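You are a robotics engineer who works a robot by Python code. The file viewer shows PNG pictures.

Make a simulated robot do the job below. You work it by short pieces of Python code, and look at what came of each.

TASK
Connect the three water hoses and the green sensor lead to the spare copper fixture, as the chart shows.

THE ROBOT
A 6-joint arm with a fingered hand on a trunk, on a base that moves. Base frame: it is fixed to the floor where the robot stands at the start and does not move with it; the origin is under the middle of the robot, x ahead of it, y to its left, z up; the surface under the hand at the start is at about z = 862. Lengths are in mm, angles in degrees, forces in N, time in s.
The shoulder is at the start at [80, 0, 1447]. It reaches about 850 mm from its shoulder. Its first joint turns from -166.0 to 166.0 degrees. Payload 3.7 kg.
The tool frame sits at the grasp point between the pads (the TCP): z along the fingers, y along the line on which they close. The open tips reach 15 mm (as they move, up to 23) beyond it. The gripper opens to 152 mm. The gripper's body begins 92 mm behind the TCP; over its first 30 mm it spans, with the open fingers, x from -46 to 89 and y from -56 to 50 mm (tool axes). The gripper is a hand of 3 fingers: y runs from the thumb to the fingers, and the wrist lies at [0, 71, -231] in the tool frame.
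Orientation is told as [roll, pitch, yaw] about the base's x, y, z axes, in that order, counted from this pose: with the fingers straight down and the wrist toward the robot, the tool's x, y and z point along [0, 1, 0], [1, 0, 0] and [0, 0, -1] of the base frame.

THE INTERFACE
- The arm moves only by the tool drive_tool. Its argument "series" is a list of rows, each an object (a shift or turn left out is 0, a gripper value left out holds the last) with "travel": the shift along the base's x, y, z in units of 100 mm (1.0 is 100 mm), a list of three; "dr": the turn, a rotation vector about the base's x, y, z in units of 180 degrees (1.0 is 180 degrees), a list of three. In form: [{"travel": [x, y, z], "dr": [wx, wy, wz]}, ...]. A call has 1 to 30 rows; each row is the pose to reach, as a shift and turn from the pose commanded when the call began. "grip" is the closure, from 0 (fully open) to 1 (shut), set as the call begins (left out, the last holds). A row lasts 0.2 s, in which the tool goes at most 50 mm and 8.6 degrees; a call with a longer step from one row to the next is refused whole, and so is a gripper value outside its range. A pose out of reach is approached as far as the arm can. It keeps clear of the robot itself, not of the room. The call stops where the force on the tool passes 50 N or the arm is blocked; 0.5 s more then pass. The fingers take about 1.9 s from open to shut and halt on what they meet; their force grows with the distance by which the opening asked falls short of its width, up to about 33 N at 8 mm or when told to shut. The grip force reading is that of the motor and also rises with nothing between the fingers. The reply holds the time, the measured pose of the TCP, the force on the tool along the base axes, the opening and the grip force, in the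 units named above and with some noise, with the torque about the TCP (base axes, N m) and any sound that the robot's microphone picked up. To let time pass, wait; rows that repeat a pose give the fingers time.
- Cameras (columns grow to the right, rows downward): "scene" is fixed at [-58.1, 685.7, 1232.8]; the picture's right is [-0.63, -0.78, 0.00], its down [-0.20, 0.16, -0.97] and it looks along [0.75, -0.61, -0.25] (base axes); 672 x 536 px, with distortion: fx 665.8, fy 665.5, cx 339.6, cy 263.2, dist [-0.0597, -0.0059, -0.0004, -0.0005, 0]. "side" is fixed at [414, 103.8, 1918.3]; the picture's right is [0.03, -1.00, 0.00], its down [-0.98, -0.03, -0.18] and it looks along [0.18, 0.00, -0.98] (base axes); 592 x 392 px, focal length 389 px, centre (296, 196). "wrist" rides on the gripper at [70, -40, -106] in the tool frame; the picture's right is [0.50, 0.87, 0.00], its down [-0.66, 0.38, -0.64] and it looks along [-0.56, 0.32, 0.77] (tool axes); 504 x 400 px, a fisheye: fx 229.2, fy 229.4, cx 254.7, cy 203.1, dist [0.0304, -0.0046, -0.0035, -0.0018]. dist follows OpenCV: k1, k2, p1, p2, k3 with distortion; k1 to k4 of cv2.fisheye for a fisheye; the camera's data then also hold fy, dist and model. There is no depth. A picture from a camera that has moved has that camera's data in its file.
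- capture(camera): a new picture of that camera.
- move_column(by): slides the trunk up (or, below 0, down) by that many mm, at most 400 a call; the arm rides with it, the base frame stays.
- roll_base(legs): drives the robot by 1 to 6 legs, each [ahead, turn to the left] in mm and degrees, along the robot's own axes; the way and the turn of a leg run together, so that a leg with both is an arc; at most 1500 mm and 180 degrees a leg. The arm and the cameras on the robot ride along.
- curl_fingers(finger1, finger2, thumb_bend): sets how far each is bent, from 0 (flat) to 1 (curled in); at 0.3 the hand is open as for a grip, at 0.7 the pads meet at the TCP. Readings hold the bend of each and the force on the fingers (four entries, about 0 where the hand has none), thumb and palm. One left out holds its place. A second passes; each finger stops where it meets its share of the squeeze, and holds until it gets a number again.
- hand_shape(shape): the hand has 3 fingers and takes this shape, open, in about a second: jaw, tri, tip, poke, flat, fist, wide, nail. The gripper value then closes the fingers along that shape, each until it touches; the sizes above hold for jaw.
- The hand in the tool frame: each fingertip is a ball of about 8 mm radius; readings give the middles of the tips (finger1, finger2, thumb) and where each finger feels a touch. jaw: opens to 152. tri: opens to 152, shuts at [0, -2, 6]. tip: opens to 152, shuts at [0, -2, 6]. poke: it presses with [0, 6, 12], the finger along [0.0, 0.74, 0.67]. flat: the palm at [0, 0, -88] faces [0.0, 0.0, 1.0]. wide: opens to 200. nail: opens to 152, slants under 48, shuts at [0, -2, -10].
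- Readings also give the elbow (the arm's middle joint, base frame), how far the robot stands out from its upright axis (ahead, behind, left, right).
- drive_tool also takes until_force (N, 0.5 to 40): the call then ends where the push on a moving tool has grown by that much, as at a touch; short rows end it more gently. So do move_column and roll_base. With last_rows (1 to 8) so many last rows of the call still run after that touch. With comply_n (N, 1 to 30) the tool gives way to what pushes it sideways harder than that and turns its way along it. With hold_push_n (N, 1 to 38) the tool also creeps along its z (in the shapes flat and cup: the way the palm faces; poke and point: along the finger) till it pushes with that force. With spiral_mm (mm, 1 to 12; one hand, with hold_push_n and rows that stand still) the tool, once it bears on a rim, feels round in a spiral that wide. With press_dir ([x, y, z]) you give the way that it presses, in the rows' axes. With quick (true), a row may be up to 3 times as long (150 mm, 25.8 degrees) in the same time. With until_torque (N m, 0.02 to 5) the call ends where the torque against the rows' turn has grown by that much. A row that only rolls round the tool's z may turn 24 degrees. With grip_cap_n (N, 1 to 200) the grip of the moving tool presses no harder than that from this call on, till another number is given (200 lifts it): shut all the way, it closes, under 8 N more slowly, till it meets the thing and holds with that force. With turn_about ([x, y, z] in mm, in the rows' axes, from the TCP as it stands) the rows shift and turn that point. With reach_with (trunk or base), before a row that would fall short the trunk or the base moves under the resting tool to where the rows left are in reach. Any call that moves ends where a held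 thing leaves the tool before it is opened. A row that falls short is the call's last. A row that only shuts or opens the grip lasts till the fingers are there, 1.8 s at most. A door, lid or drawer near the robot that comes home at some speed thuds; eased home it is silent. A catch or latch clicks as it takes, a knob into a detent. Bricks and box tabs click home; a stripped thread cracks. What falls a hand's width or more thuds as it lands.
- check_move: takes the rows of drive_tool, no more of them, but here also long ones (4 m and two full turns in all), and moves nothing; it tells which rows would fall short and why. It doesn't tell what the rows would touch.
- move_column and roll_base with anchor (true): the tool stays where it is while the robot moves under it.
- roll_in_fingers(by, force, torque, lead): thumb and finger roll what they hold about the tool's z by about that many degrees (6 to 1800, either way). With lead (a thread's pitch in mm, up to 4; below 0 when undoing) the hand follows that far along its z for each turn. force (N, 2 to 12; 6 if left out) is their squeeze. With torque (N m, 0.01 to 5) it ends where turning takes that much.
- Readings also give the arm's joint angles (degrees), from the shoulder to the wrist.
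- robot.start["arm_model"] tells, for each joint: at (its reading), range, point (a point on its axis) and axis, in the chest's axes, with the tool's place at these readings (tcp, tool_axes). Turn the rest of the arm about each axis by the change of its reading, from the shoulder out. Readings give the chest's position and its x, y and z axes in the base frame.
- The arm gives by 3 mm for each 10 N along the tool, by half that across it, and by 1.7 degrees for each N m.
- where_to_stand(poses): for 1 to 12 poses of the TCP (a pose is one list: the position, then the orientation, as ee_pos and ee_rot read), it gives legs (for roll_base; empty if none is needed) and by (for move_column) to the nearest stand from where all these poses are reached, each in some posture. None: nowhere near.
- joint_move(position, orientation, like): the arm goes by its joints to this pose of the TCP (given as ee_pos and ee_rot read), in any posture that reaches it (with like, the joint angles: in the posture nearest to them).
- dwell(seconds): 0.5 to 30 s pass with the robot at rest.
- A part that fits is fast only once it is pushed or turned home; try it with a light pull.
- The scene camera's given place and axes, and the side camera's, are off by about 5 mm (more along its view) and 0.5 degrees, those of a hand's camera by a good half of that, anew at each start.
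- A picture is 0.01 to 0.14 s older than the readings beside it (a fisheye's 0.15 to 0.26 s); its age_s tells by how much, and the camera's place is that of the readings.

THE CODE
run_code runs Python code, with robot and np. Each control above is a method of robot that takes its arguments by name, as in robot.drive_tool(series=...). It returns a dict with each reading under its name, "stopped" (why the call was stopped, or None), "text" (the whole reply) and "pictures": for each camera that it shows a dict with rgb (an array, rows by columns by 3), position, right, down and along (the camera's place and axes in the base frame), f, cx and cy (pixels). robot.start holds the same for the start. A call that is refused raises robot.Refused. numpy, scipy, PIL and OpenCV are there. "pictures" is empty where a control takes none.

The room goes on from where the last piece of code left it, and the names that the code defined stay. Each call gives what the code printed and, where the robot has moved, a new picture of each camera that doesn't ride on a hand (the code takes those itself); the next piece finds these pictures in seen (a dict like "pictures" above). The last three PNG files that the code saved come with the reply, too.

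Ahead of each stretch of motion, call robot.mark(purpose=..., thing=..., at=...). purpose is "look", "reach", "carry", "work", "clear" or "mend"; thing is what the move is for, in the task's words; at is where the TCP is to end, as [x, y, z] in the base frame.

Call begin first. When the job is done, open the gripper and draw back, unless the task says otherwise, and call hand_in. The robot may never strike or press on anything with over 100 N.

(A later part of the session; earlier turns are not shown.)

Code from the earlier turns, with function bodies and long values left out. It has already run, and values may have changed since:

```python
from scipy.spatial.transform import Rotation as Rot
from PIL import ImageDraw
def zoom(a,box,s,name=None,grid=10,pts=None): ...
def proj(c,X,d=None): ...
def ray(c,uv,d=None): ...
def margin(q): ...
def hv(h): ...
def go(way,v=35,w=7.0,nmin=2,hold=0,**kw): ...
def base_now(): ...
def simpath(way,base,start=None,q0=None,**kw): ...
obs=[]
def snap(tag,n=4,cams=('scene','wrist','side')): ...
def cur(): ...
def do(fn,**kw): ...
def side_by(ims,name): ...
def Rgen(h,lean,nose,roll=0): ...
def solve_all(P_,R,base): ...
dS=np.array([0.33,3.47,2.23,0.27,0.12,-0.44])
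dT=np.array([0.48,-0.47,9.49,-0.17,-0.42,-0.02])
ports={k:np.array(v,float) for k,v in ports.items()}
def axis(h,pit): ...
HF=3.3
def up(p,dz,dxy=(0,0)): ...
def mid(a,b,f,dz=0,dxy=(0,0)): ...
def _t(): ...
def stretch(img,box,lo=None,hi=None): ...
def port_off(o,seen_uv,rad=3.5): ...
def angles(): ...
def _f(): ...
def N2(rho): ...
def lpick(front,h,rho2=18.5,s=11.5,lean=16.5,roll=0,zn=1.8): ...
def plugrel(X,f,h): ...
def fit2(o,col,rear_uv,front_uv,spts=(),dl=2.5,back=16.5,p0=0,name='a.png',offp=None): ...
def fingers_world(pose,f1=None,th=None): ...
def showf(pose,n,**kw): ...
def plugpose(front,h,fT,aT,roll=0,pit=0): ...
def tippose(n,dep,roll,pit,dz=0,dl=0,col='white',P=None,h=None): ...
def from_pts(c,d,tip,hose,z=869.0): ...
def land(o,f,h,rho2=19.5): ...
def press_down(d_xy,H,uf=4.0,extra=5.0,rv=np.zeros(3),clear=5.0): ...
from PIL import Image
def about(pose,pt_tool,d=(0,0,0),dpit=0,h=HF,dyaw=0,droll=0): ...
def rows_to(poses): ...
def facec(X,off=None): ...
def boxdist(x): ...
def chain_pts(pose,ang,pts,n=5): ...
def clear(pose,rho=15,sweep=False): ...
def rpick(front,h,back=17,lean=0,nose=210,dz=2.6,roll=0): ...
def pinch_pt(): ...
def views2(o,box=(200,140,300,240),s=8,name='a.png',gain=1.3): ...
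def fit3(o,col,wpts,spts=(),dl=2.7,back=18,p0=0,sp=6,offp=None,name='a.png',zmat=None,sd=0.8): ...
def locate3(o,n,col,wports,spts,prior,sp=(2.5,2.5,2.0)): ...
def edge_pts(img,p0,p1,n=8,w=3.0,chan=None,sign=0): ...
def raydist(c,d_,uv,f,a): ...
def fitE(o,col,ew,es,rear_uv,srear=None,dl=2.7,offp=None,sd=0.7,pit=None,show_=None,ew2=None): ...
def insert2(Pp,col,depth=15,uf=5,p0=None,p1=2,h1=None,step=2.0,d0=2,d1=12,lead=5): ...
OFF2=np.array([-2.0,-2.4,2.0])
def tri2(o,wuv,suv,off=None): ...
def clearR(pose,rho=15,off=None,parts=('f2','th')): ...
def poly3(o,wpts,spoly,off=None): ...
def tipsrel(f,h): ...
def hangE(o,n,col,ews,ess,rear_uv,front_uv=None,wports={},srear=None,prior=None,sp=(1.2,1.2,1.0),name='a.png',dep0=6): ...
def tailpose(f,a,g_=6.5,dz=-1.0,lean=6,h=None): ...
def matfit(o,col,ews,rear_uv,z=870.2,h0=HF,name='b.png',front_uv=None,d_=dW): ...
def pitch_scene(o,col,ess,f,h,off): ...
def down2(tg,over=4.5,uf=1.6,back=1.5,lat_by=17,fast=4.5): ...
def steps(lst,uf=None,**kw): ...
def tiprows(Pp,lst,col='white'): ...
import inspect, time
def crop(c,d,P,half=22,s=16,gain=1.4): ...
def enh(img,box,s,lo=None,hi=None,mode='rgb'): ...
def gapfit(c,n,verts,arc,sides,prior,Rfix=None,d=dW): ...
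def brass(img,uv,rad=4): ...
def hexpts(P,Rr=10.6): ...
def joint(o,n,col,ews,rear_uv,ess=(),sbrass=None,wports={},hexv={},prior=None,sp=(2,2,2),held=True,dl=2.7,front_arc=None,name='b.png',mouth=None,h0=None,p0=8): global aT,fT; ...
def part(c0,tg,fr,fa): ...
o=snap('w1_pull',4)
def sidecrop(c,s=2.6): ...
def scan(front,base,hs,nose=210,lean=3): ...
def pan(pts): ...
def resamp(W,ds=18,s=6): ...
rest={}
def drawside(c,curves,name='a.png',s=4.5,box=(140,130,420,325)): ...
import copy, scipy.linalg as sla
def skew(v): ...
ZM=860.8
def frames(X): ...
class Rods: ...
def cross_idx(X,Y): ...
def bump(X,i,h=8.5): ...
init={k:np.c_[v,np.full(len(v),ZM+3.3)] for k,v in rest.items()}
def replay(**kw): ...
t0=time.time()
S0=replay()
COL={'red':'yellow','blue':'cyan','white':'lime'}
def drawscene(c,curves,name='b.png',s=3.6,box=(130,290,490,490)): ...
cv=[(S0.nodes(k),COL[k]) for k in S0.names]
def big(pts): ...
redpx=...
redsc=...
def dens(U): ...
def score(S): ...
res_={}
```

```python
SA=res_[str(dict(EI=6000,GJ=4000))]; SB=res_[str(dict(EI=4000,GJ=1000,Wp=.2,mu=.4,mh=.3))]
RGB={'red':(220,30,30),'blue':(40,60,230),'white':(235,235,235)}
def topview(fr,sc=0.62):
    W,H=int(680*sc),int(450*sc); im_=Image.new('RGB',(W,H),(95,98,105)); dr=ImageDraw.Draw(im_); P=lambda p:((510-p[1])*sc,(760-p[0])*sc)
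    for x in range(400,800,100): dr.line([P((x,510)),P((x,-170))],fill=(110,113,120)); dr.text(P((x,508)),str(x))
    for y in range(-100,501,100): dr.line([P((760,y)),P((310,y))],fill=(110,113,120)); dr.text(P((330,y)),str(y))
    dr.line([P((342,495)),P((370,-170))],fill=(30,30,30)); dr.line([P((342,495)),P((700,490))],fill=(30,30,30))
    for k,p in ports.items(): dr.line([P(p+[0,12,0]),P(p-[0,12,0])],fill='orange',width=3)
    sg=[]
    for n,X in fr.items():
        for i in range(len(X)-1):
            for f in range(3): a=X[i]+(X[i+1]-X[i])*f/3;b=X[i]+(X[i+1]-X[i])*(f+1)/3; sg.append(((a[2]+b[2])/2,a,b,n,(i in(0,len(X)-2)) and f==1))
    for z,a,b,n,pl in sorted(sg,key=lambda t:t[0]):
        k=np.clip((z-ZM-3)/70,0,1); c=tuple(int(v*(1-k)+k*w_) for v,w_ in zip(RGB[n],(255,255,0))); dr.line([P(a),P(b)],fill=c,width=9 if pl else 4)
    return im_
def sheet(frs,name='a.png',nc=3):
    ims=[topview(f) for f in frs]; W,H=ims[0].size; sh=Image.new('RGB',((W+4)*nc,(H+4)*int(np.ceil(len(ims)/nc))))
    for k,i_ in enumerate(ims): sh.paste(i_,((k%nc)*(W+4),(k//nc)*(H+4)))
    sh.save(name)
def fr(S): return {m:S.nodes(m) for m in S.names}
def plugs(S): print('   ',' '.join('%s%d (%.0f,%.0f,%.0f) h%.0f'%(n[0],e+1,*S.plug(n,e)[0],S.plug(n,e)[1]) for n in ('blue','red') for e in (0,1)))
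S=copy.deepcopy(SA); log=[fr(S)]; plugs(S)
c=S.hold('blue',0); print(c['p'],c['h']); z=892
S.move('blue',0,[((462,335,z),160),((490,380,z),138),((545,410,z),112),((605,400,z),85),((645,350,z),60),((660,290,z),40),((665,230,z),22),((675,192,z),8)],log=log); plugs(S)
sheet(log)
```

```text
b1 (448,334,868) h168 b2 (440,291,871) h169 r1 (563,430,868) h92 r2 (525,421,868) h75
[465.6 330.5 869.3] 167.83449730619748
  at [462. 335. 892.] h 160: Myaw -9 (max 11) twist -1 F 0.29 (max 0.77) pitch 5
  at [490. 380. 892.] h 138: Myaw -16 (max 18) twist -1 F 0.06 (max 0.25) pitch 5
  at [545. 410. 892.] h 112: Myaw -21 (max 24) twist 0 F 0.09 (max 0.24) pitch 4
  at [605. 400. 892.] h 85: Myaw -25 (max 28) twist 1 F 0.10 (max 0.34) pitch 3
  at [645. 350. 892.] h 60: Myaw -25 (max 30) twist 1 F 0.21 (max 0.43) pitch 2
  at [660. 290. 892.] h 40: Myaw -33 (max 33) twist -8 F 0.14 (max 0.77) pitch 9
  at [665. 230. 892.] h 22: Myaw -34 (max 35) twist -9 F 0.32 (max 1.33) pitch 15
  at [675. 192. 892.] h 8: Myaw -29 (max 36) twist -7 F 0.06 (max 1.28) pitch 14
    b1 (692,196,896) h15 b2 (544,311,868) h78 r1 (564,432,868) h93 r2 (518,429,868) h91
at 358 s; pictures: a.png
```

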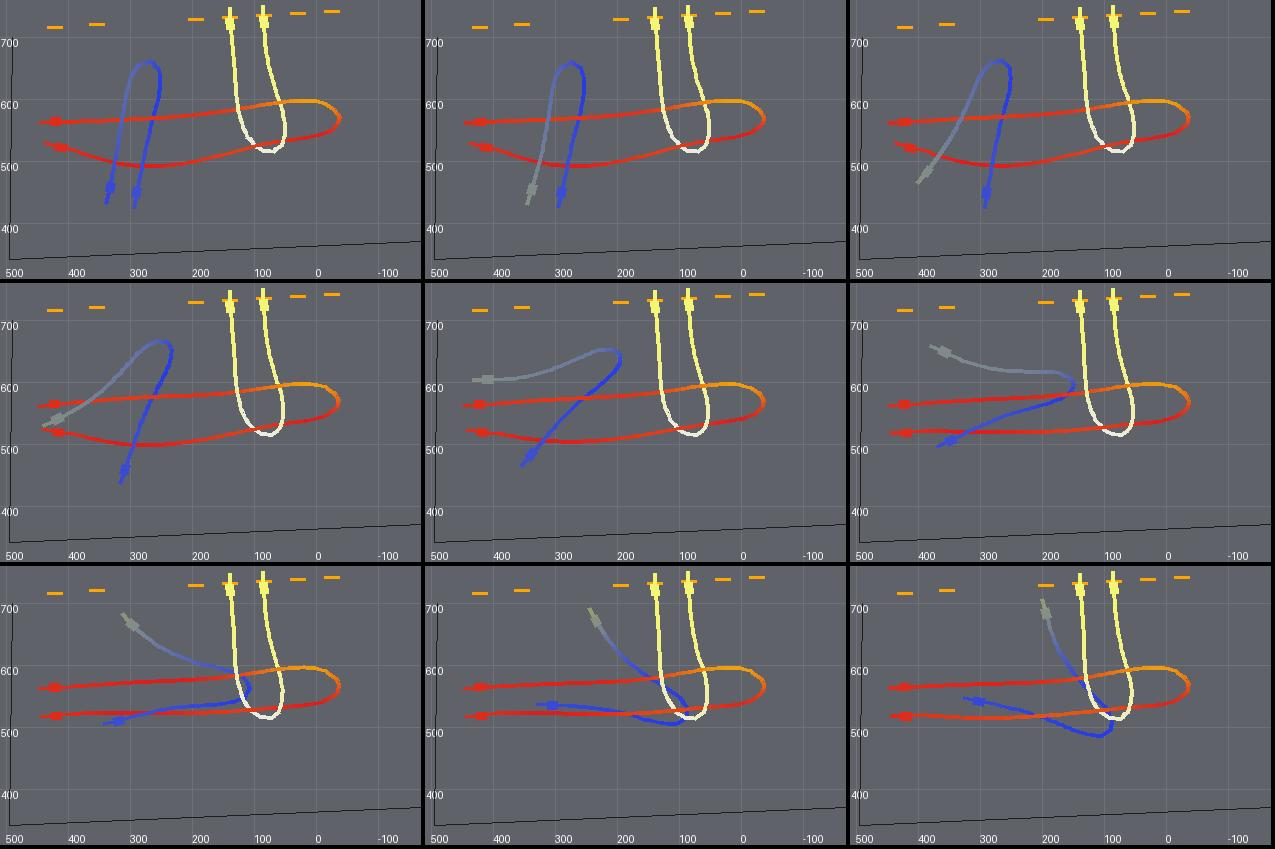

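```python
def setdown(S,n,e):
    c=S.cl[(n,e)]; S.move(n,e,[(np.r_[c['p'][:2],ZM+8],c['h'])]); del S.cl[(n,e)]; S.relax(40)
def lift(S,n,e,dz=22,turn=0):
    c=S.hold(n,e); c['h']+=turn; S.move(n,e,[(c['p']+[0,0,dz],c['h'])]); return c
S=copy.deepcopy(SA); log=[]
c=lift(S,'blue',0)
S.move('blue',0,[((490,390,z),138),((545,430,z),112),((605,425,z),85),((645,385,z),62)],log=[]); setdown(S,'blue',0); log.append(fr(S)); plugs(S)
c=lift(S,'blue',0); S.move('blue',0,[((660,300,z),40),((668,235,z),22),((685,192,897),5)],log=[]); S.seat('blue',0,'A'); log.append(fr(S)); plugs(S)
c=lift(S,'blue',1,28); S.move('blue',1,[((590,335,900),50),((640,350,900),22),((680,352,897),5)],log=[]); S.seat('blue',1,'SUP'); log.append(fr(S)); plugs(S)
S2=copy.deepcopy(S)
c=lift(S,'red',0,22); S.move('red',0,[((600,425,892),60),((640,425,895),30),((675,420,897),5)],log=[]); S.seat('red',0,'RET'); log.append(fr(S)); plugs(S)
S3=copy.deepcopy(S)
c=lift(S,'red',1,45); S.move('red',1,[((590,380,930),62),((650,310,935),40),((675,220,935),20),((680,120,935),5),((690,28,897),3)],log=log); plugs(S)
sheet(log)
```

```text
at [490. 390. 892.] h 138: Myaw -11 (max 14) twist -1 F 0.30 (max 0.34) pitch 6
  at [545. 430. 892.] h 112: Myaw -17 (max 19) twist -1 F 0.05 (max 0.24) pitch 6
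  at [605. 425. 892.] h 85: Myaw -27 (max 30) twist -0 F 0.05 (max 0.27) pitch 5
  at [645. 385. 892.] h 62: Myaw -30 (max 33) twist 1 F 0.10 (max 0.29) pitch 4
    b1 (653,402,868) h81 b2 (493,368,872) h125 r1 (563,433,868) h94 r2 (518,429,868) h91
  at [660. 300. 892.] h 40: Myaw -26 (max 26) twist -4 F 0.18 (max 0.61) pitch 12
  at [668. 235. 892.] h 22: Myaw -19 (max 27) twist -2 F 0.35 (max 1.76) pitch 16
  at [685. 192. 897.] h 5: Myaw -18 (max 21) twist -3 F 0.08 (max 1.00) pitch 16
    b1 (728,194,899) h4 b2 (541,338,868) h88 r1 (564,434,868) h94 r2 (519,430,868) h91
  at [590. 335. 900.] h 50: Myaw -30 (max 35) twist -0 F 0.32 (max 0.53) pitch 9
  at [640. 350. 900.] h 22: Myaw -46 (max 51) twist -2 F 0.45 (max 0.74) pitch 9
  at [680. 352. 897.] h 5: Myaw -54 (max 59) twist -3 F 0.57 (max 0.77) pitch 6
    b1 (728,194,899) h2 b2 (719,354,899) h5 r1 (565,438,868) h94 r2 (519,433,868) h91
  at [600. 425. 892.] h 60: Myaw -36 (max 39) twist 0 F 0.44 (max 0.71) pitch 5
  at [640. 425. 895.] h 30: Myaw -62 (max 68) twist -1 F 0.55 (max 0.87) pitch 6
  at [675. 420. 897.] h 5: Myaw -84 (max 91) twist -2 F 0.68 (max 1.00) pitch 6
    b1 (728,194,899) h2 b2 (719,354,899) h4 r1 (715,422,899) h5 r2 (517,463,868) h87
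  at [590. 380. 930.] h 62: Myaw 24 (max 23) twist -2 F 0.65 (max 0.68) pitch 4
  at [650. 310. 935.] h 40: Myaw 35 (max 34) twist -4 F 0.71 (max 0.73) pitch -6
  at [675. 220. 935.] h 20: Myaw 47 (max 46) twist -12 F 0.78 (max 0.79) pitch -24
  at [680. 120. 935.] h 5: Myaw 65 (max 64) twist -26 F 0.83 (max 0.84) pitch -39
  at [690.  28. 897.] h 3: Myaw -214 (max 196) twist -48 F 36.49 (max 47.58) pitch -2
    b1 (728,194,899) h2 b2 (719,354,899) h5 r1 (715,422,899) h5 r2 (697,64,903) h63
at 358 s; pictures: a.png
```

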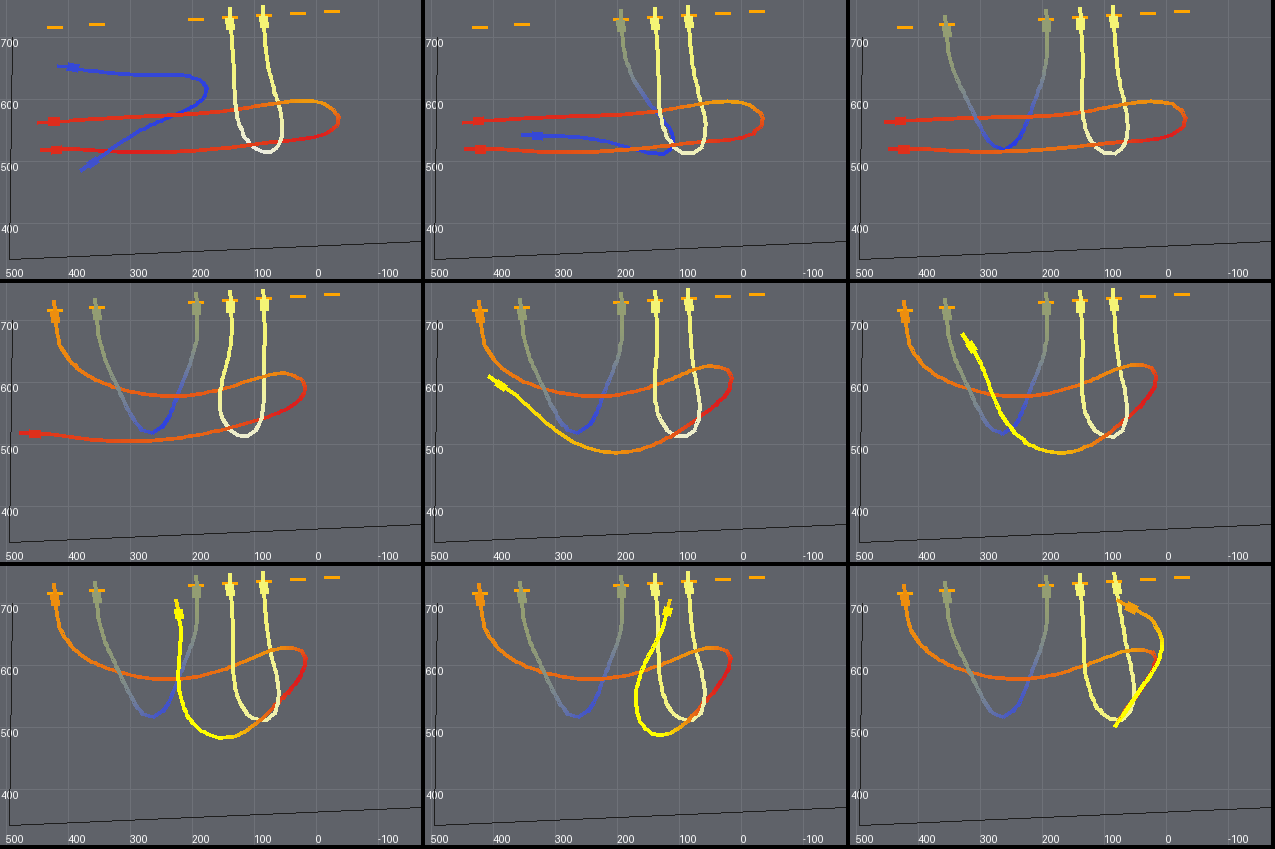

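```python
S=copy.deepcopy(S2); log=[]
c=lift(S,'red',1,45); S.move('red',1,[((580,350,925),65),((635,280,930),42),((660,200,930),22),((670,110,925),8),((680,35,915),3),((690,28,897),3)],log=log); plugs(S)
S.seat('red',1,'D')
c=lift(S,'red',0,22); S.move('red',0,[((590,425,892),60),((635,425,895),30),((675,420,897),5)],log=[]); S.seat('red',0,'RET'); log.append(fr(S)); plugs(S)
S.mh=0.0; S.mu=0.05; S.relax(300); log.append(fr(S)); print([(k,c['M'].round(0)) for k,c in S.cl.items()])
sheet(log)
```

```text
at [580. 350. 925.] h 65: Myaw 15 (max 15) twist -1 F 0.74 (max 0.94) pitch 3
  at [635. 280. 930.] h 42: Myaw 36 (max 35) twist -5 F 0.96 (max 0.98) pitch -10
  at [660. 200. 930.] h 22: Myaw 54 (max 52) twist -14 F 1.07 (max 1.08) pitch -27
  at [670. 110. 925.] h 8: Myaw 81 (max 81) twist -28 F 1.15 (max 1.16) pitch -41
  at [680.  35. 915.] h 3: Myaw -193 (max 164) twist -45 F 34.54 (max 31.80) pitch -23
  at [690.  28. 897.] h 3: Myaw -182 (max 228) twist -42 F 3.12 (max 33.59) pitch -26
    b1 (728,194,899) h2 b2 (719,354,899) h5 r1 (558,416,868) h92 r2 (696,48,895) h54
  at [590. 425. 892.] h 60: Myaw -37 (max 42) twist -5 F 0.57 (max 0.90) pitch 4
  at [635. 425. 895.] h 30: Myaw -63 (max 68) twist -5 F 0.76 (max 1.00) pitch 4
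  at [675. 420. 897.] h 5: Myaw -86 (max 92) twist -5 F 0.89 (max 1.21) pitch 4
    b1 (728,194,899) h2 b2 (719,354,899) h4 r1 (715,422,899) h6 r2 (738,29,898) h2
[(('white', 1), array([-1., 20., 33.])), (('white', 0), array([ 0., -1.,  6.])), (('blue', 0), array([-1., 19., 66.])), (('blue', 1), array([ -0.,   7., -65.])), (('red', 1), array([-0.,  0., 86.])), (('red', 0), array([ -1.,  12., -81.]))]
at 358 s; pictures: a.png
```

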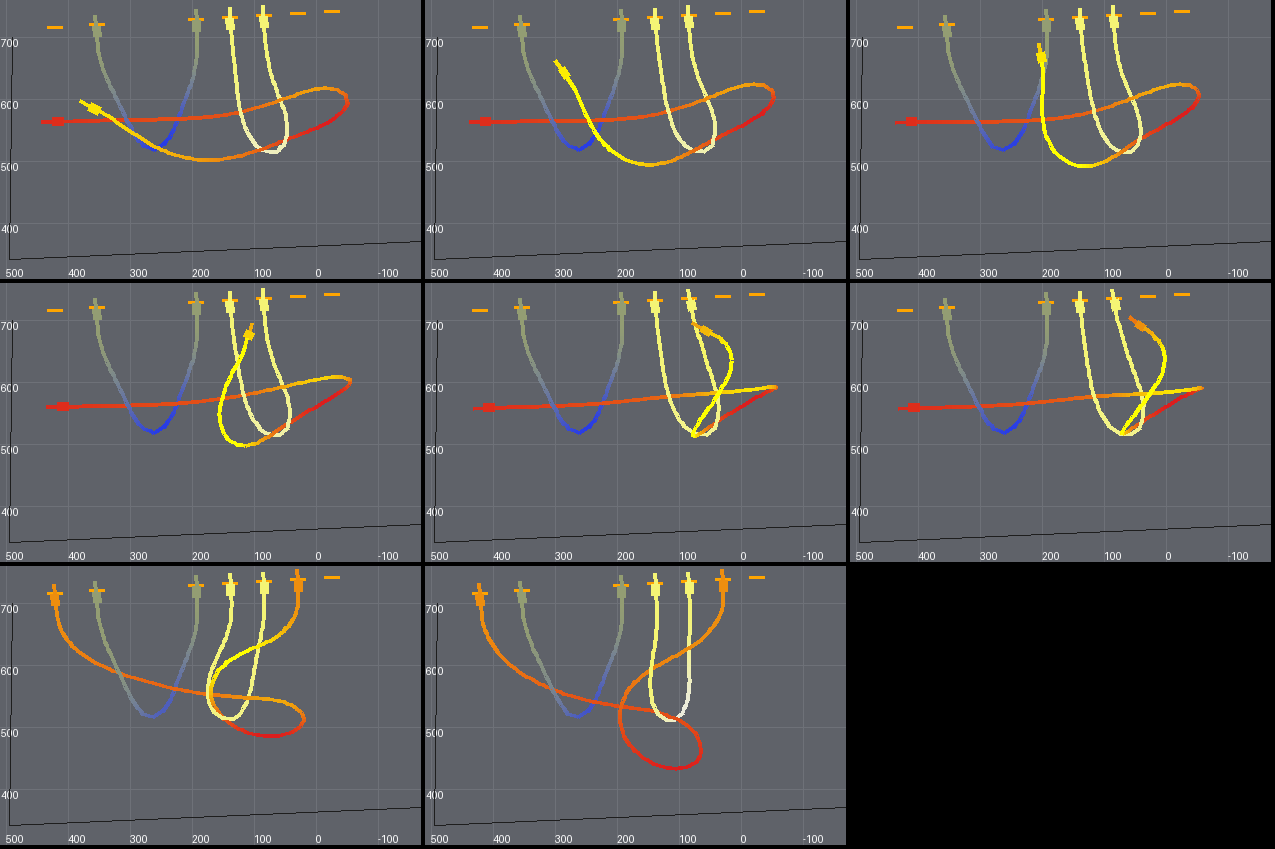

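```python
def pull(S,j,way,v=1.5,log=None):
    A,d=S.starts(); p0=A[j]+d[j]/2
    for p in way:
        p=np.array(p,float); k=int(np.linalg.norm(p-p0)/v)+1; Fx=0
        for i in range(1,k+1):
            q=p0+(p-p0)*i/k; S.pins=[(j,q)]; S.step(); A,d=S.starts(); Fx=max(Fx,2*np.linalg.norm((q-A[j]-d[j]/2)))
        p0=p; S.relax(5); print('  pull',p,'Fmax %.1f'%Fx)
        if log is not None: log.append(fr(S))
def blueAB(S0_):
    S=copy.deepcopy(S0_); lift(S,'blue',0)
    S.move('blue',0,[((490,390,z),138),((545,430,z),112),((605,425,z),85),((645,385,z),62)]); setdown(S,'blue',0); plugs(S)
    lift(S,'blue',0); S.move('blue',0,[((660,300,z),40),((668,235,z),22),((685,192,897),5)]); S.seat('blue',0,'A'); plugs(S); return S
S1=blueAB(SA); S=copy.deepcopy(S1); log=[fr(S)]
X=S.nodes('red'); j=int(np.argmin((X[1:,1]+X[:-1,1]))); print(j,X[j])
pull(S,j,[(555,-60,890),(520,-160,890),(480,-260,890),(445,-340,890),(425,-390,890),(405,-440,880)],log=log); S.pins=[]; S.relax(40); plugs(S); log.append(fr(S))
S4=copy.deepcopy(S)
def topview(fr,sc=0.5):
    W,H=int(1000*sc),int(520*sc); im_=Image.new('RGB',(W,H),(95,98,105)); dr=ImageDraw.Draw(im_); P=lambda p:((510-p[1])*sc,(760-p[0])*sc)
    for x in range(300,800,100): dr.line([P((x,510)),P((x,-490))],fill=(110,113,120)); dr.text(P((x,508)),str(x))
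    for y in range(-400,501,100): dr.line([P((760,y)),P((240,y))],fill=(110,113,120)); dr.text(P((265,y)),str(y))
    dr.line([P((325,495)),P((380,-490))],fill=(30,30,30)); dr.line([P((325,495)),P((700,505))],fill=(30,30,30))
    dr.line([P(p) for p in ((705,-26),(620,-35),(490,-115),(478,-135),(495,-160),(620,-208),(715,-216))],fill=(30,160,60),width=2)
    for k,p in ports.items(): dr.line([P(p+[0,12,0]),P(p-[0,12,0])],fill='orange',width=3)
    sg=[]
    for n,X in fr.items():
        for i in range(len(X)-1):
            for f in range(3): a=X[i]+(X[i+1]-X[i])*f/3;b=X[i]+(X[i+1]-X[i])*(f+1)/3; sg.append(((a[2]+b[2])/2,a,b,n,(i in(0,len(X)-2)) and f==1))
    for z,a,b,n,pl in sorted(sg,key=lambda t:t[0]):
        k=np.clip((z-ZM-3)/110,0,1); c=tuple(int(v*(1-k)+k*w_) for v,w_ in zip(RGB[n],(255,255,0))); dr.line([P(a),P(b)],fill=c,width=8 if pl else 3)
    return im_
sheet(log)
```

```text
b1 (653,402,868) h81 b2 (493,368,872) h125 r1 (563,433,868) h94 r2 (518,429,868) h91
    b1 (728,194,899) h4 b2 (541,338,868) h88 r1 (564,434,868) h94 r2 (519,430,868) h91
26 [569.1 -34.6 883.4]
  pull [555. -60. 890.] Fmax 4.0
  pull [ 520. -160.  890.] Fmax 3.0
  pull [ 480. -260.  890.] Fmax 10.4
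  pull [ 445. -340.  890.] Fmax 35.6
  pull [ 425. -390.  890.] Fmax 84.5
  pull [ 405. -440.  880.] Fmax 167.1
    b1 (728,194,899) h5 b2 (559,284,868) h90 r1 (606,88,875) h95 r2 (621,113,890) h67
at 358 s; pictures: a.png
```

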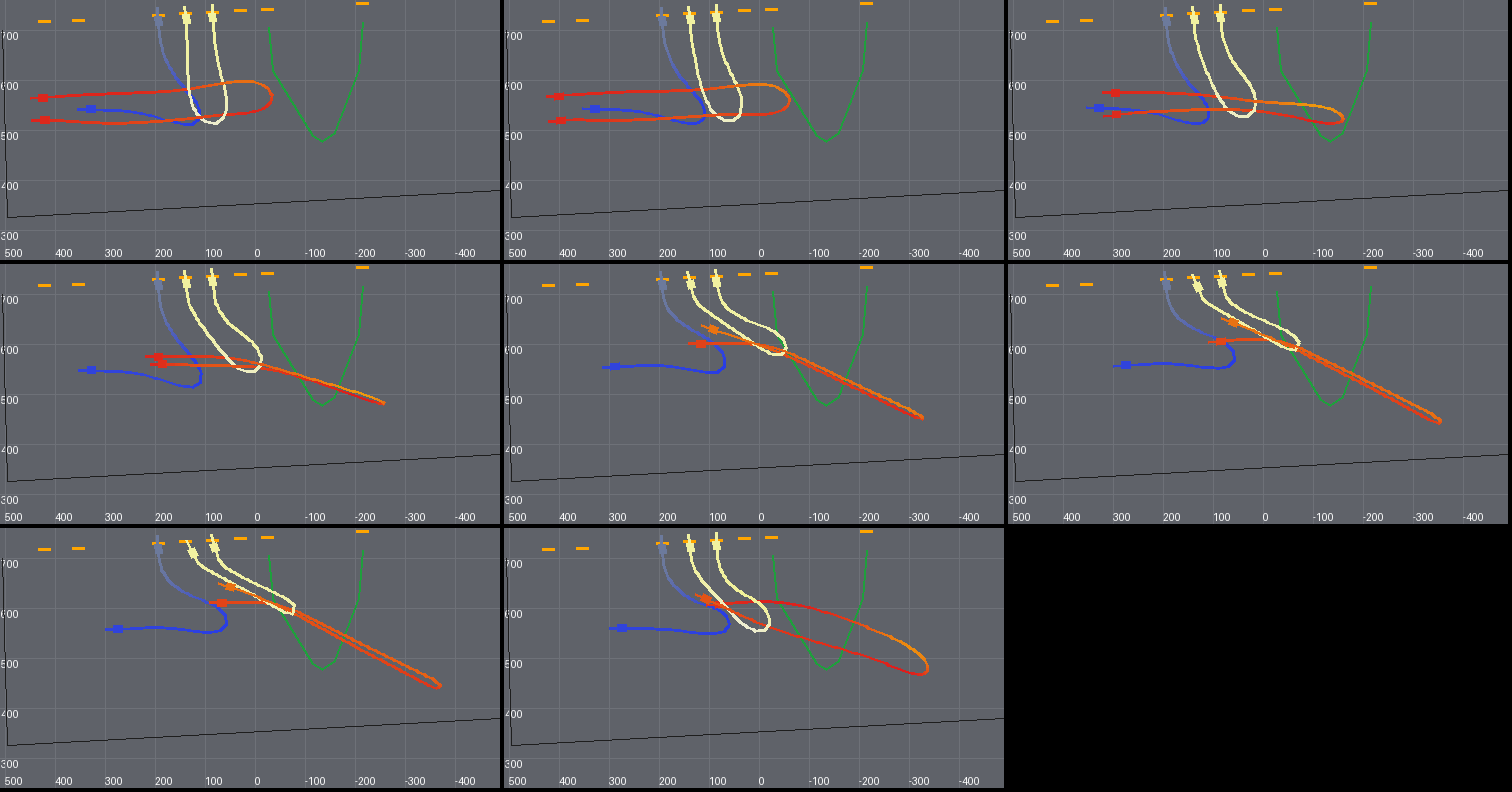

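```python
for k,ob in enumerate(obs):
    r_=ob['r']
    if k>74 and ('pre' in ob['tag'] or 'lift' in ob['tag'] or 'test' in ob['tag'] or 'hov' in ob['tag'] or 'stand' in ob['tag']): print(k,ob['tag'],r_['ee_pos'][2],r_['contact_force'],r_.get('mean force'),max(r_['finger forces']))
whsc=np.array([(130+x/3.6-.5,290+y/3.6-.5) for x,y in [(700,128),(800,187),(870,221),(940,238),(1010,239),(1060,228),(1082,208),(1060,188),(1010,178),(960,168),(900,143),(790,92)]])
def score(S):
    X=S.nodes('red'); a=dens(proj(o['side'],X,dT)); b=dens(proj(o['scene'],X,dS)); w_=dens(proj(o['scene'],S.nodes('white'),dS))
    rms=lambda U,pts:np.sqrt(np.mean([np.linalg.norm(U-p,axis=1).min()**2 for p in pts]))
    return rms(a,redpx)*2.7, rms(b,redsc)*1.3, rms(w_,whsc)*1.3
for kw in (dict(EI=1500,GJ=1000,mu=.25,mh=.4,Wp=.1),dict(EI=1500,GJ=400,mu=.25,mh=.8,Wp=.2),dict(EI=2500,GJ=1600,mu=.3,mh=.6),dict(EI=2500,GJ=600,mu=.4,mh=.8,Wp=.12),dict(EI=800,GJ=600,mu=.15,mh=.4,Wp=.1),dict(EI=4000,GJ=3000,mu=.5,mh=.8,Wp=.15)):
    S=replay(**kw); res_[str(kw)]=S; print(kw,np.round(score(S),1),'R1',np.round(S.plug('red',0)[0]),round(S.plug('red',0)[1]),'R2',round(S.plug('red',1)[1]),'zmax',S.nodes('red')[:,2].max().round()-ZM)
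print(np.round(score(SA),1),np.round(score(SB),1))
```

```text
75 W1hover 905.5 [-0.5, 0.4, -0.1] None 0.1
78 W1lift 892.2 [0.1, -0.2, -0.2] None 0.1
82 W1lift2 892.4 [1.1, 0.6, -0.6] None 0.2
84 W1hov3 891.2 [0.5, -0.2, -0.1] None 0.1
91 W1test 884.6 [0.1, -0.7, -0.3] [0.3, 0.17, -0.17] 2.2
92 preB 905.3 [0.2, -0.2, -0.2] None 2.0
93 preB2 908.9 [0.0, 0.6, -0.5] None 0.0
94 W2hov 896.7 [-0.6, -0.2, -0.4] None 0.1
95 W2press 883.2 [0.9, -0.1, 1.8] None 2.1
96 W2press2 883.2 [0.9, -0.1, 1.8] None 2.1
97 W2press3 881.0 [1.1, -0.3, 3.4] None 2.4
101 w2_lift 893.6 [0.0, -0.6, 0.5] None 6.3
102 w2_standoff 920.0 [0.2, -0.8, -1.0] None 0.1
104 w2_hover 901.8 [0.6, 1.1, 0.1] [-0.06, 0.27, -0.09] 0.1
105 w2_hover 901.8 [0.6, 1.1, 0.1] [-0.06, 0.27, -0.09] 0.1
108 w2_pre 902.0 [-0.3, 1.0, 0.2] None 8.5
113 w2_hover3 900.8 [0.1, -0.8, 0.1] [0.33, -0.18, 0.03] 0.1
119 w2_pre4 905.4 [0.3, 0.7, 0.3] None 7.6
131 w2_pre5 905.2 [-1.1, -0.3, 0.0] None 8.6
139 w2_pre7 909.0 [0.4, -0.7, 0.1] None 7.8
143 w2_hover8 899.4 [-0.4, 0.5, 0.8] [0.17, 0.26, -0.09] 0.1
145 w2_pre8 901.1 [0.2, 0.0, -0.2] None 8.3
146 w2_pre8b 903.2 [-0.4, 0.0, -0.6] None 8.4
161 w1_hov 903.6 [0.1, -0.8, 0.5] None 0.1
164 w1_pre 903.5 [-0.6, 0.5, 1.1] None 8.5
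165 w1_pre2 901.6 [0.4, -0.8, -1.2] None 8.5
{'EI': 1500, 'GJ': 1000, 'mu': 0.25, 'mh': 0.4, 'Wp': 0.1} [12.8  9.   6.1] R1 [557. 430. 868.] 91 R2 87 zmax 38.200000000000045
{'EI': 1500, 'GJ': 400, 'mu': 0.25, 'mh': 0.8, 'Wp': 0.2} [12.6  8.9  5.8] R1 [562. 422. 868.] 83 R2 80 zmax 37.200000000000045
{'EI': 2500, 'GJ': 1600, 'mu': 0.3, 'mh': 0.6} [13.6  9.2  5.8] R1 [555. 430. 868.] 91 R2 84 zmax 39.200000000000045
{'EI': 2500, 'GJ': 600, 'mu': 0.4, 'mh': 0.8, 'Wp': 0.12} [15.1  9.4  5.9] R1 [558. 429. 868.] 91 R2 89 zmax 39.200000000000045
{'EI': 800, 'GJ': 600, 'mu': 0.15, 'mh': 0.4, 'Wp': 0.1} [13.6  8.7  5.7] R1 [560. 430. 868.] 89 R2 86 zmax 31.200000000000045
{'EI': 4000, 'GJ': 3000, 'mu': 0.5, 'mh': 0.8, 'Wp': 0.15} [17.7 10.5  5.8] R1 [558. 429. 868.] 96 R2 91 zmax 41.200000000000045
[7.9 8.  5.6] [9.3 8.6 6.4]
at 358 s; pictures: none, as the robot has not moved
```

```python
side_by([zoom((255*(o['scene']['rgb']/255.)**(1/1.3)).astype(np.uint8),(275,410,355,470),12,grid=10),zoom((255*(o['side']['rgb']/255.)**(1/1.3)).astype(np.uint8),(195,232,237,272),18,grid=10)],'a.png')
def trisd(o,suv,tuv):
    p1,v1=ray(o['scene'],suv,dS); p2,v2=ray(o['side'],tuv,dT); t=np.linalg.lstsq(np.array([v1,-v2]).T,p2-p1,rcond=None)[0]; A=p1+v1*t[0];B_=p2+v2*t[1]; return ((A+B_)/2).round(1),round(np.linalg.norm(A-B_),1)
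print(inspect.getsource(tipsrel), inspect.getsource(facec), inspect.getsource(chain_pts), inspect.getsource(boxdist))
```

```text
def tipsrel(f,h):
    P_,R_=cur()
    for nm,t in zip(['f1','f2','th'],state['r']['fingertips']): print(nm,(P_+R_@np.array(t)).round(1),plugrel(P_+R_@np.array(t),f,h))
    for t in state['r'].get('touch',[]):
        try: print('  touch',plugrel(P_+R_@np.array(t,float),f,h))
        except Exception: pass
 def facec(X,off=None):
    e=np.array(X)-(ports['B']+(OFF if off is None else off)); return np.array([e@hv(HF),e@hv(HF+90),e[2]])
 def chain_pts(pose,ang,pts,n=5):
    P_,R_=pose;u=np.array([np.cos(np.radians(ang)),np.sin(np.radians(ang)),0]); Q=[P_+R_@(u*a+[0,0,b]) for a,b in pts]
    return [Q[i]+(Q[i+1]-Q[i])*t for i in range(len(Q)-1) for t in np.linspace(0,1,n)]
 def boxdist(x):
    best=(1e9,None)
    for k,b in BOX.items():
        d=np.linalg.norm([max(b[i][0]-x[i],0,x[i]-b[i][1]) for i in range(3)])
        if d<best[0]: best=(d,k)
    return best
at 358 s; pictures: a.png
```

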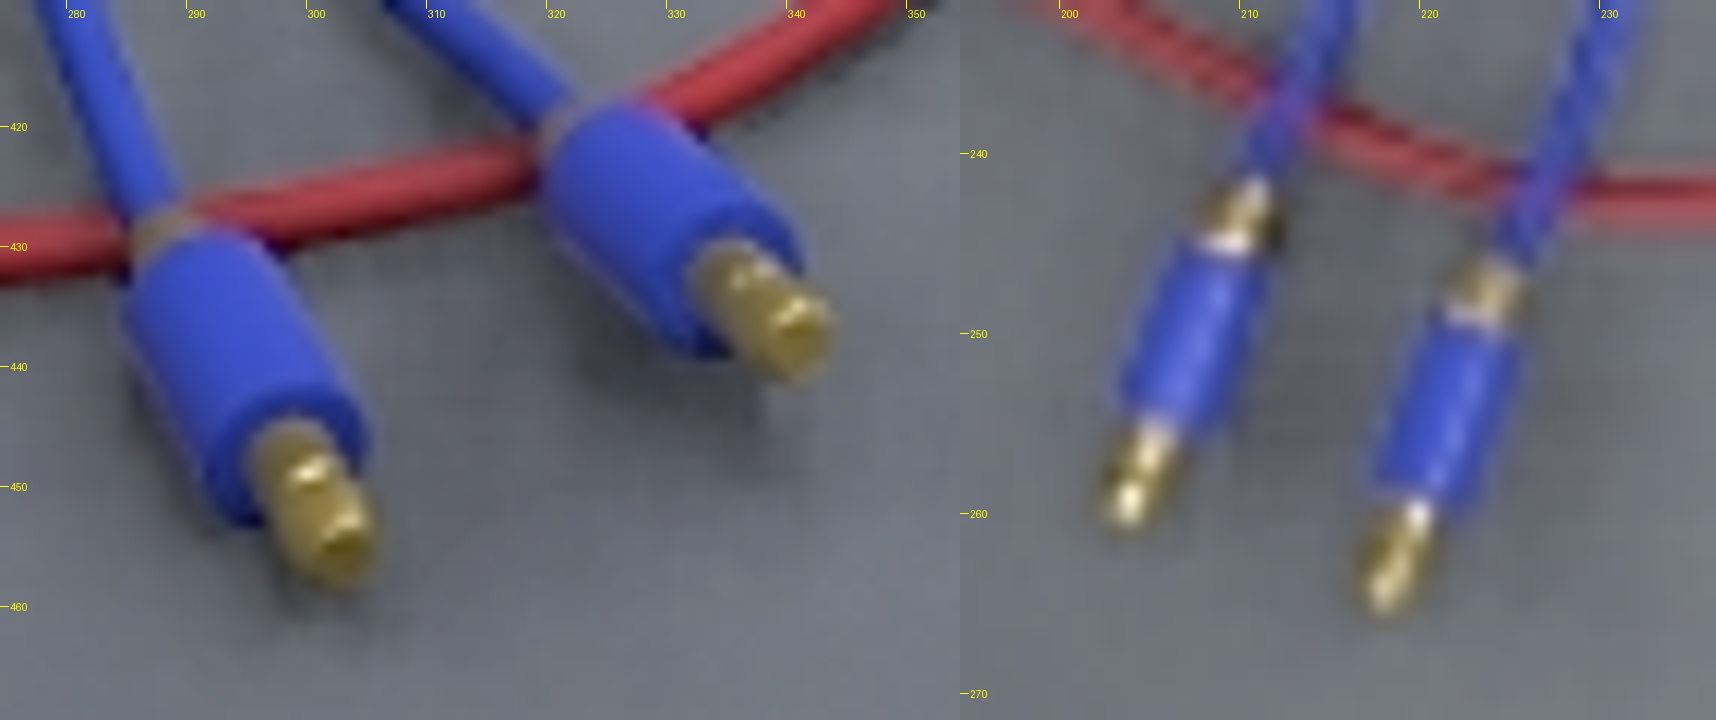

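```python
for nm,s_,t_ in (('B1 front',(298.4,447.3),(205.7,255.2)),('B1 tip',(303,455.5),(203.5,260.8)),('B1 rear',(290.7,434.3),(209.2,245.3)),('B2 front',(335.3,432.7),(220,259.3)),('B2 tip',(341.2,437.8),(217.7,265.3)),('B2 rear',(325.5,424),(223.4,249.3))):
    print(nm,*trisd(o,s_,t_))
PINN=np.array([6.3,-3.7,6.0])
def npick(front,h,back=14,lean=3,dz=2.6,roll=0):
    R=Rgen(h,lean,150,roll); return (np.array(front,float)-back*hv(h)+[0,0,dz]-R@PINN,R)
fB1=np.array([446,336,870.2]); hB1=161
tg=npick(fB1,hB1); hov=up(tg,45)
c0=cur(); a1=up(c0,22,-hv(HF)[:2]*5); a2=up(mid(a1,hov,0.15),22); a3=up(mid(a1,hov,0.7),25)
print(simpath([a1,a2,a3,hov,tg],base_now(),v=35,w=7))
sw=[npick((*p,893),h,back=0) for p,h in (((462,335),160),((490,390),138),((545,425),112),((605,420),86),((645,385),64))]
print(simpath([hov]+sw,base_now(),v=35,w=7))
```

```text
B1 front [446.4 335.2 868.9] 0.4
B1 tip [431.7 340.1 868.1] 0.2
B1 rear [472.3 327.2 869.9] 0.4
B2 front [436.2 295.1 875.9] 0.7
B2 tip [420.6 299.7 878.4] 0.6
B2 rear [462.3 288.2 872.8] 1.1
([29, 29, 29, 30, 32, 33, 35, 36, 36, 35, 32, 28, 26, 24, 20, 15, 15, 17], array([ -27.1,   -4.6,   97.3,  -12.9,  -56.1, -154.9]))
([33, 32, 32, 32, 32, 33, 33, 34, 36, 37, 38, 37, 36, 29, 21, 15, 22, 31, 40, 45, 44, 42, 41, 39, 38, 37, 37, 30, 20, -99, -99, -99], array([-16.4,  55.5,   0.9, -39.1, -71.6, -54.5]))
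at 358 s; pictures: none, as the robot has not moved
```

```python
def mg(p,base):
    s=solve_all(p[0],p[1],base)
    if not s: return 'far'
    m=margin(s[0]); return '%d(%d)'%(m.min(),m.argmin())
b0=base_now()
T_={'pickN':npick(fB1,162),'N112':npick((545,425,893),112,back=0),'N86':npick((605,420,893),86,back=0),'N64':npick((645,385,893),64,back=0),'N64dn':npick((645,385,870),64,back=0),
'R80':rpick((650,400,870),80),'R40':rpick((660,300,893),40,back=0),'A':rpick((729,194,899),3,back=33,lean=6),'B2pick':rpick((541,338,870),88),'SUP':rpick((720,354,899),-5,back=33,lean=6),'RET':rpick((716,422,899),-5,back=33,lean=6),'D':rpick((738,30,899),10,back=33,lean=6),'TEMP':rpick((741,-25,899),3,back=33,lean=6),'PROBE':rpick((752,-214,899),3,back=33,lean=6),'R1':rpick((585,415,870),90),'R2':rpick((550,410,870),60)}
print(' '*6,' '.join('%7s'%k for k in T_))
for zc in (1477,1430,1380,1330,1280):
    print(zc,' ',' '.join('%7s'%mg(p,(b0[0],b0[1],b0[2],zc)) for p in T_.values()))
```

```text
pickN    N112     N86     N64   N64dn     R80     R40       A  B2pick     SUP     RET       D    TEMP   PROBE      R1      R2
1477     15(5)   40(4)   34(2)     far     far   28(5)   42(4)   29(4)   19(5)     far     far   47(4)   47(4)   29(5)   21(5)   45(4)
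1430     13(5)   31(4)   26(4)   21(4)   28(4)   22(5)   34(4)   22(4)   16(5)   19(4)     far   39(4)   39(4)   25(5)   17(5)   36(4)
1380     11(5)   23(4)   17(4)   11(4)   15(4)   19(5)   25(4)   14(4)   13(5)    9(4)     far   30(4)   30(4)   22(5)   14(5)   28(4)
1330      9(5)   15(4)   10(4)    3(4)    6(4)   16(5)   17(4)    7(4)   10(5)    1(4)    8(4)   21(4)   21(4)   19(5)   11(5)   19(4)
1280      7(5)    8(4)    3(4)   -3(4)    0(4)   13(5)   10(4)    1(4)    7(5)   -4(4)    0(4)   12(4)   13(4)   16(5)    9(5)   11(4)
at 358 s; pictures: none, as the robot has not moved
```

```python
fB1=np.array([446.4,335.2,868.9])+OFF2*[1,1,0]+[0,0,1.5]; hB1=162.5
tg=npick(fB1,hB1); hov=up(tg,70)
robot.mark(purpose='clear',thing='white hose plug in port B',at=(cur()[0]+[-5,0,24]).round(0).tolist())
r=do('curl_fingers',finger2=0.63,thumb_bend=0.63)
c0=cur(); a1=up(c0,24,-hv(HF)[:2]*5); a2=up(mid(a1,hov,0.15),22); a3=up(mid(a1,hov,0.7),18)
robot.mark(purpose='reach',thing="blue hose's plug",at=tg[0].round(0).tolist())
r=go([a1,a2,a3,hov],v=35,w=7.5)
o=snap('b1_hov',4)
Image.fromarray(o['wrist']['rgb']).resize((1008,800),Image.BICUBIC).save('b.png')
```

```text
stopped: None | time=359.3 ee_pos=[690.5, 136.6, 906.8] ee_rot=[-6.1, 3.8, 122.5] contact_force=[-0.3, 0.2, -0.2] mean force=[0.62, 0.52, 0.59] moment=[0.0, 0.0, 0.03] bend=[0.0, 0.63, 0.62] finger forces=[0.0, 0.0, 0.0, 0.0, 0.0, 0.0] fingertips=[[100.4, 58.1, -13.1], [-18.7, 10.3, 6.3], [-0.4, -22.8, 6.1]] joint angles=[10.6, 13.3, 0.0, 79.7, -42.9, -81.4, -94.5] robot x, y, heading=[216.8, 0.7, 34.7] chest position=[215.3, -0.0, 1477.1]
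  tcp [689.4 134.4 908. ] [ -6.1   3.9 123. ]
stopped: None | time=363.0 ee_pos=[451.3, 330.8, 948.6] ee_rot=[-2.6, -1.8, -137.6] contact_force=[0.4, 0.1, 0.4] moment=[0.02, -0.01, 0.0] bend=[0.0, 0.63, 0.63] finger forces=[0.0, 0.0, 0.0, 0.0, 0.0, 0.0] fingertips=[[100.4, 58.1, -13.1], [-19.3, 11.5, 5.9], [-0.4, -22.8, 6.1]] joint angles=[-26.4, -4.2, 0.0, 112.2, -9.9, -70.8, -160.5] robot x, y, heading=[216.8, 0.7, 34.7] chest position=[214.2, -0.5, 1478.3]
  >> joints allow a turn about the tool's z of: [80.0, -10.0]
  tcp [450.8 329.3 949.5] [  -2.8   -1.9 -137.2]
at 363 s; pictures: scene, side, b.png
```

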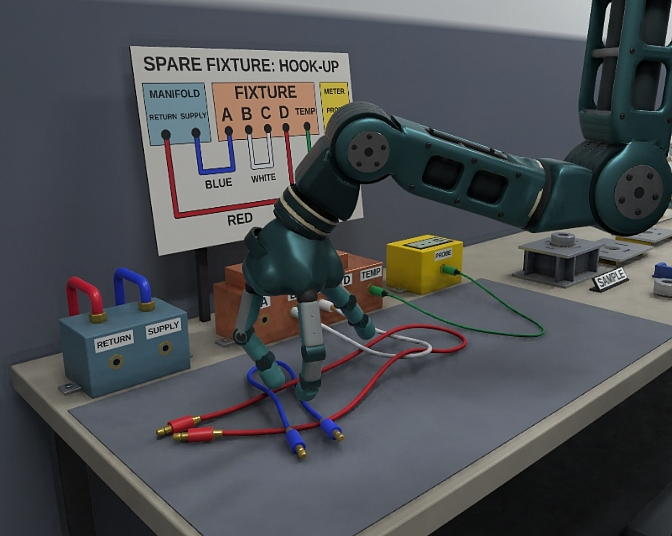

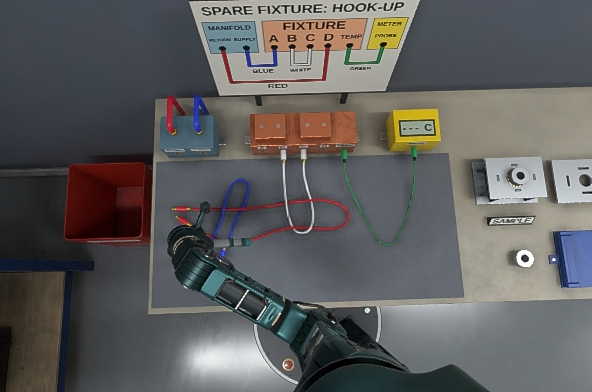

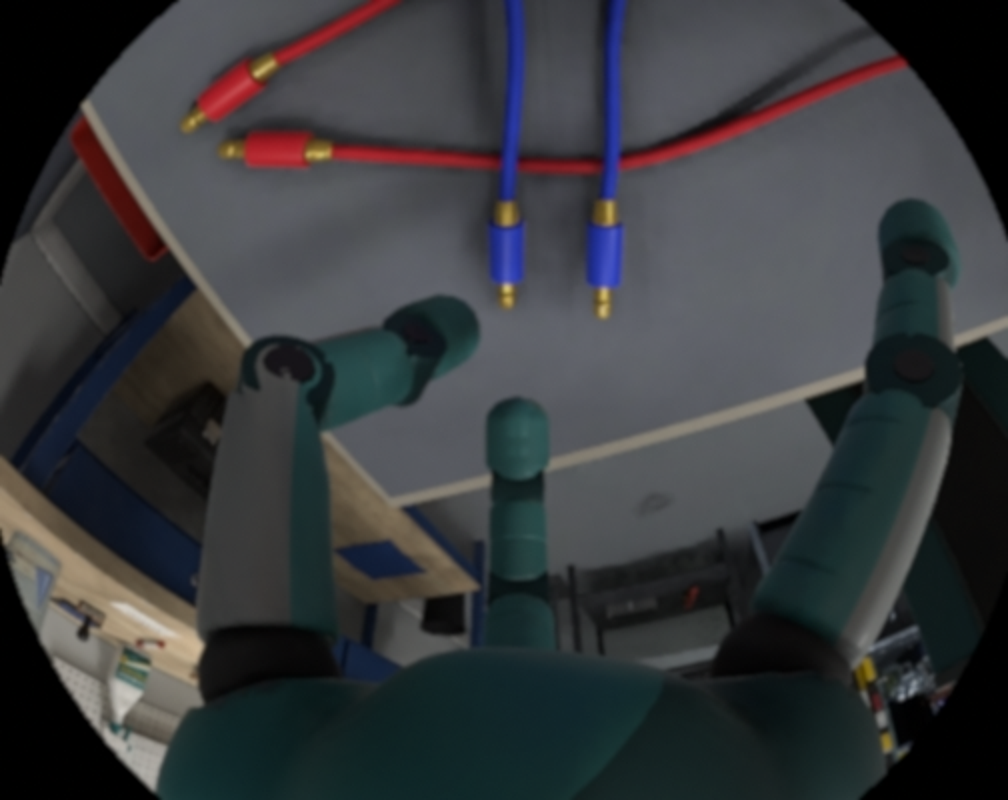

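```python
r=do('curl_fingers',finger1=0.632,finger2=0.0,thumb_bend=0.632)
if abs(r['bend'][0]-0.632)>0.02 or r['bend'][1]>0.04: r=do('curl_fingers',finger1=0.632,finger2=0.0)
r=do('move_column',by=-45)
o=snap('b1_hov2',4); views2(o,(205,110,325,210),7)
Image.fromarray(o['wrist']['rgb']).resize((1008,800),Image.BICUBIC).save('b.png')
```

```text
stopped: None | time=364.2 ee_pos=[451.6, 330.4, 948.8] ee_rot=[-2.7, -1.5, -137.7] contact_force=[0.0, -0.1, -0.2] mean force=[0.11, 0.09, -0.09] moment=[0.01, 0.03, -0.02] bend=[0.49, 0.22, 0.63] finger forces=[0.0, 0.0, 0.1, 0.0, 0.1, 0.1] fingertips=[[41.0, 23.3, 10.6], [-80.9, 47.5, 0.3], [-0.4, -22.8, 6.1]] joint angles=[-26.3, -4.3, 0.0, 112.3, -9.8, -70.7, -160.5] robot x, y, heading=[216.8, 0.7, 34.7] chest position=[214.2, -0.7, 1478.3]
  tcp [452.5 328.5 949.8] [  -2.9   -1.8 -137.3]
stopped: None | time=365.1 ee_pos=[451.6, 330.4, 948.8] ee_rot=[-2.7, -1.5, -137.7] contact_force=[0.1, 0.3, -0.1] mean force=[0.13, 0.03, 0.16] moment=[-0.01, 0.02, 0.01] bend=[0.63, 0.05, 0.63] finger forces=[0.1, 0.0, 0.0, 0.0, 0.0, 0.0] fingertips=[[19.3, 11.4, 7.6], [-97.1, 56.3, -11.5], [-0.4, -22.8, 6.1]] joint angles=[-26.3, -4.3, 0.0, 112.3, -9.8, -70.7, -160.5] robot x, y, heading=[216.8, 0.7, 34.7] chest position=[214.2, -0.8, 1478.3]
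  tcp [452.5 328.5 949.9] [  -2.9   -1.8 -137.3]
stopped: None | time=366.2 ee_pos=[452.5, 331.1, 905.1] ee_rot=[-2.7, -1.5, -137.7] contact_force=[-0.3, 0.6, 0.2] moment=[0.01, -0.01, 0.0] bend=[0.63, 0.05, 0.63] finger forces=[0.1, 0.0, 0.0, 0.0, 0.1, 0.0] fingertips=[[19.3, 11.4, 7.6], [-97.1, 56.3, -11.5], [-0.4, -22.8, 6.1]] joint angles=[-26.3, -4.3, 0.0, 112.2, -9.8, -70.7, -160.5] robot x, y, heading=[216.8, 0.7, 34.7] chest position=[213.3, -0.8, 1434.3]
  tcp [452.6 329.  905.1] [  -2.8   -1.8 -137.2]
at 366 s; pictures: scene, side, a.png, b.png
```

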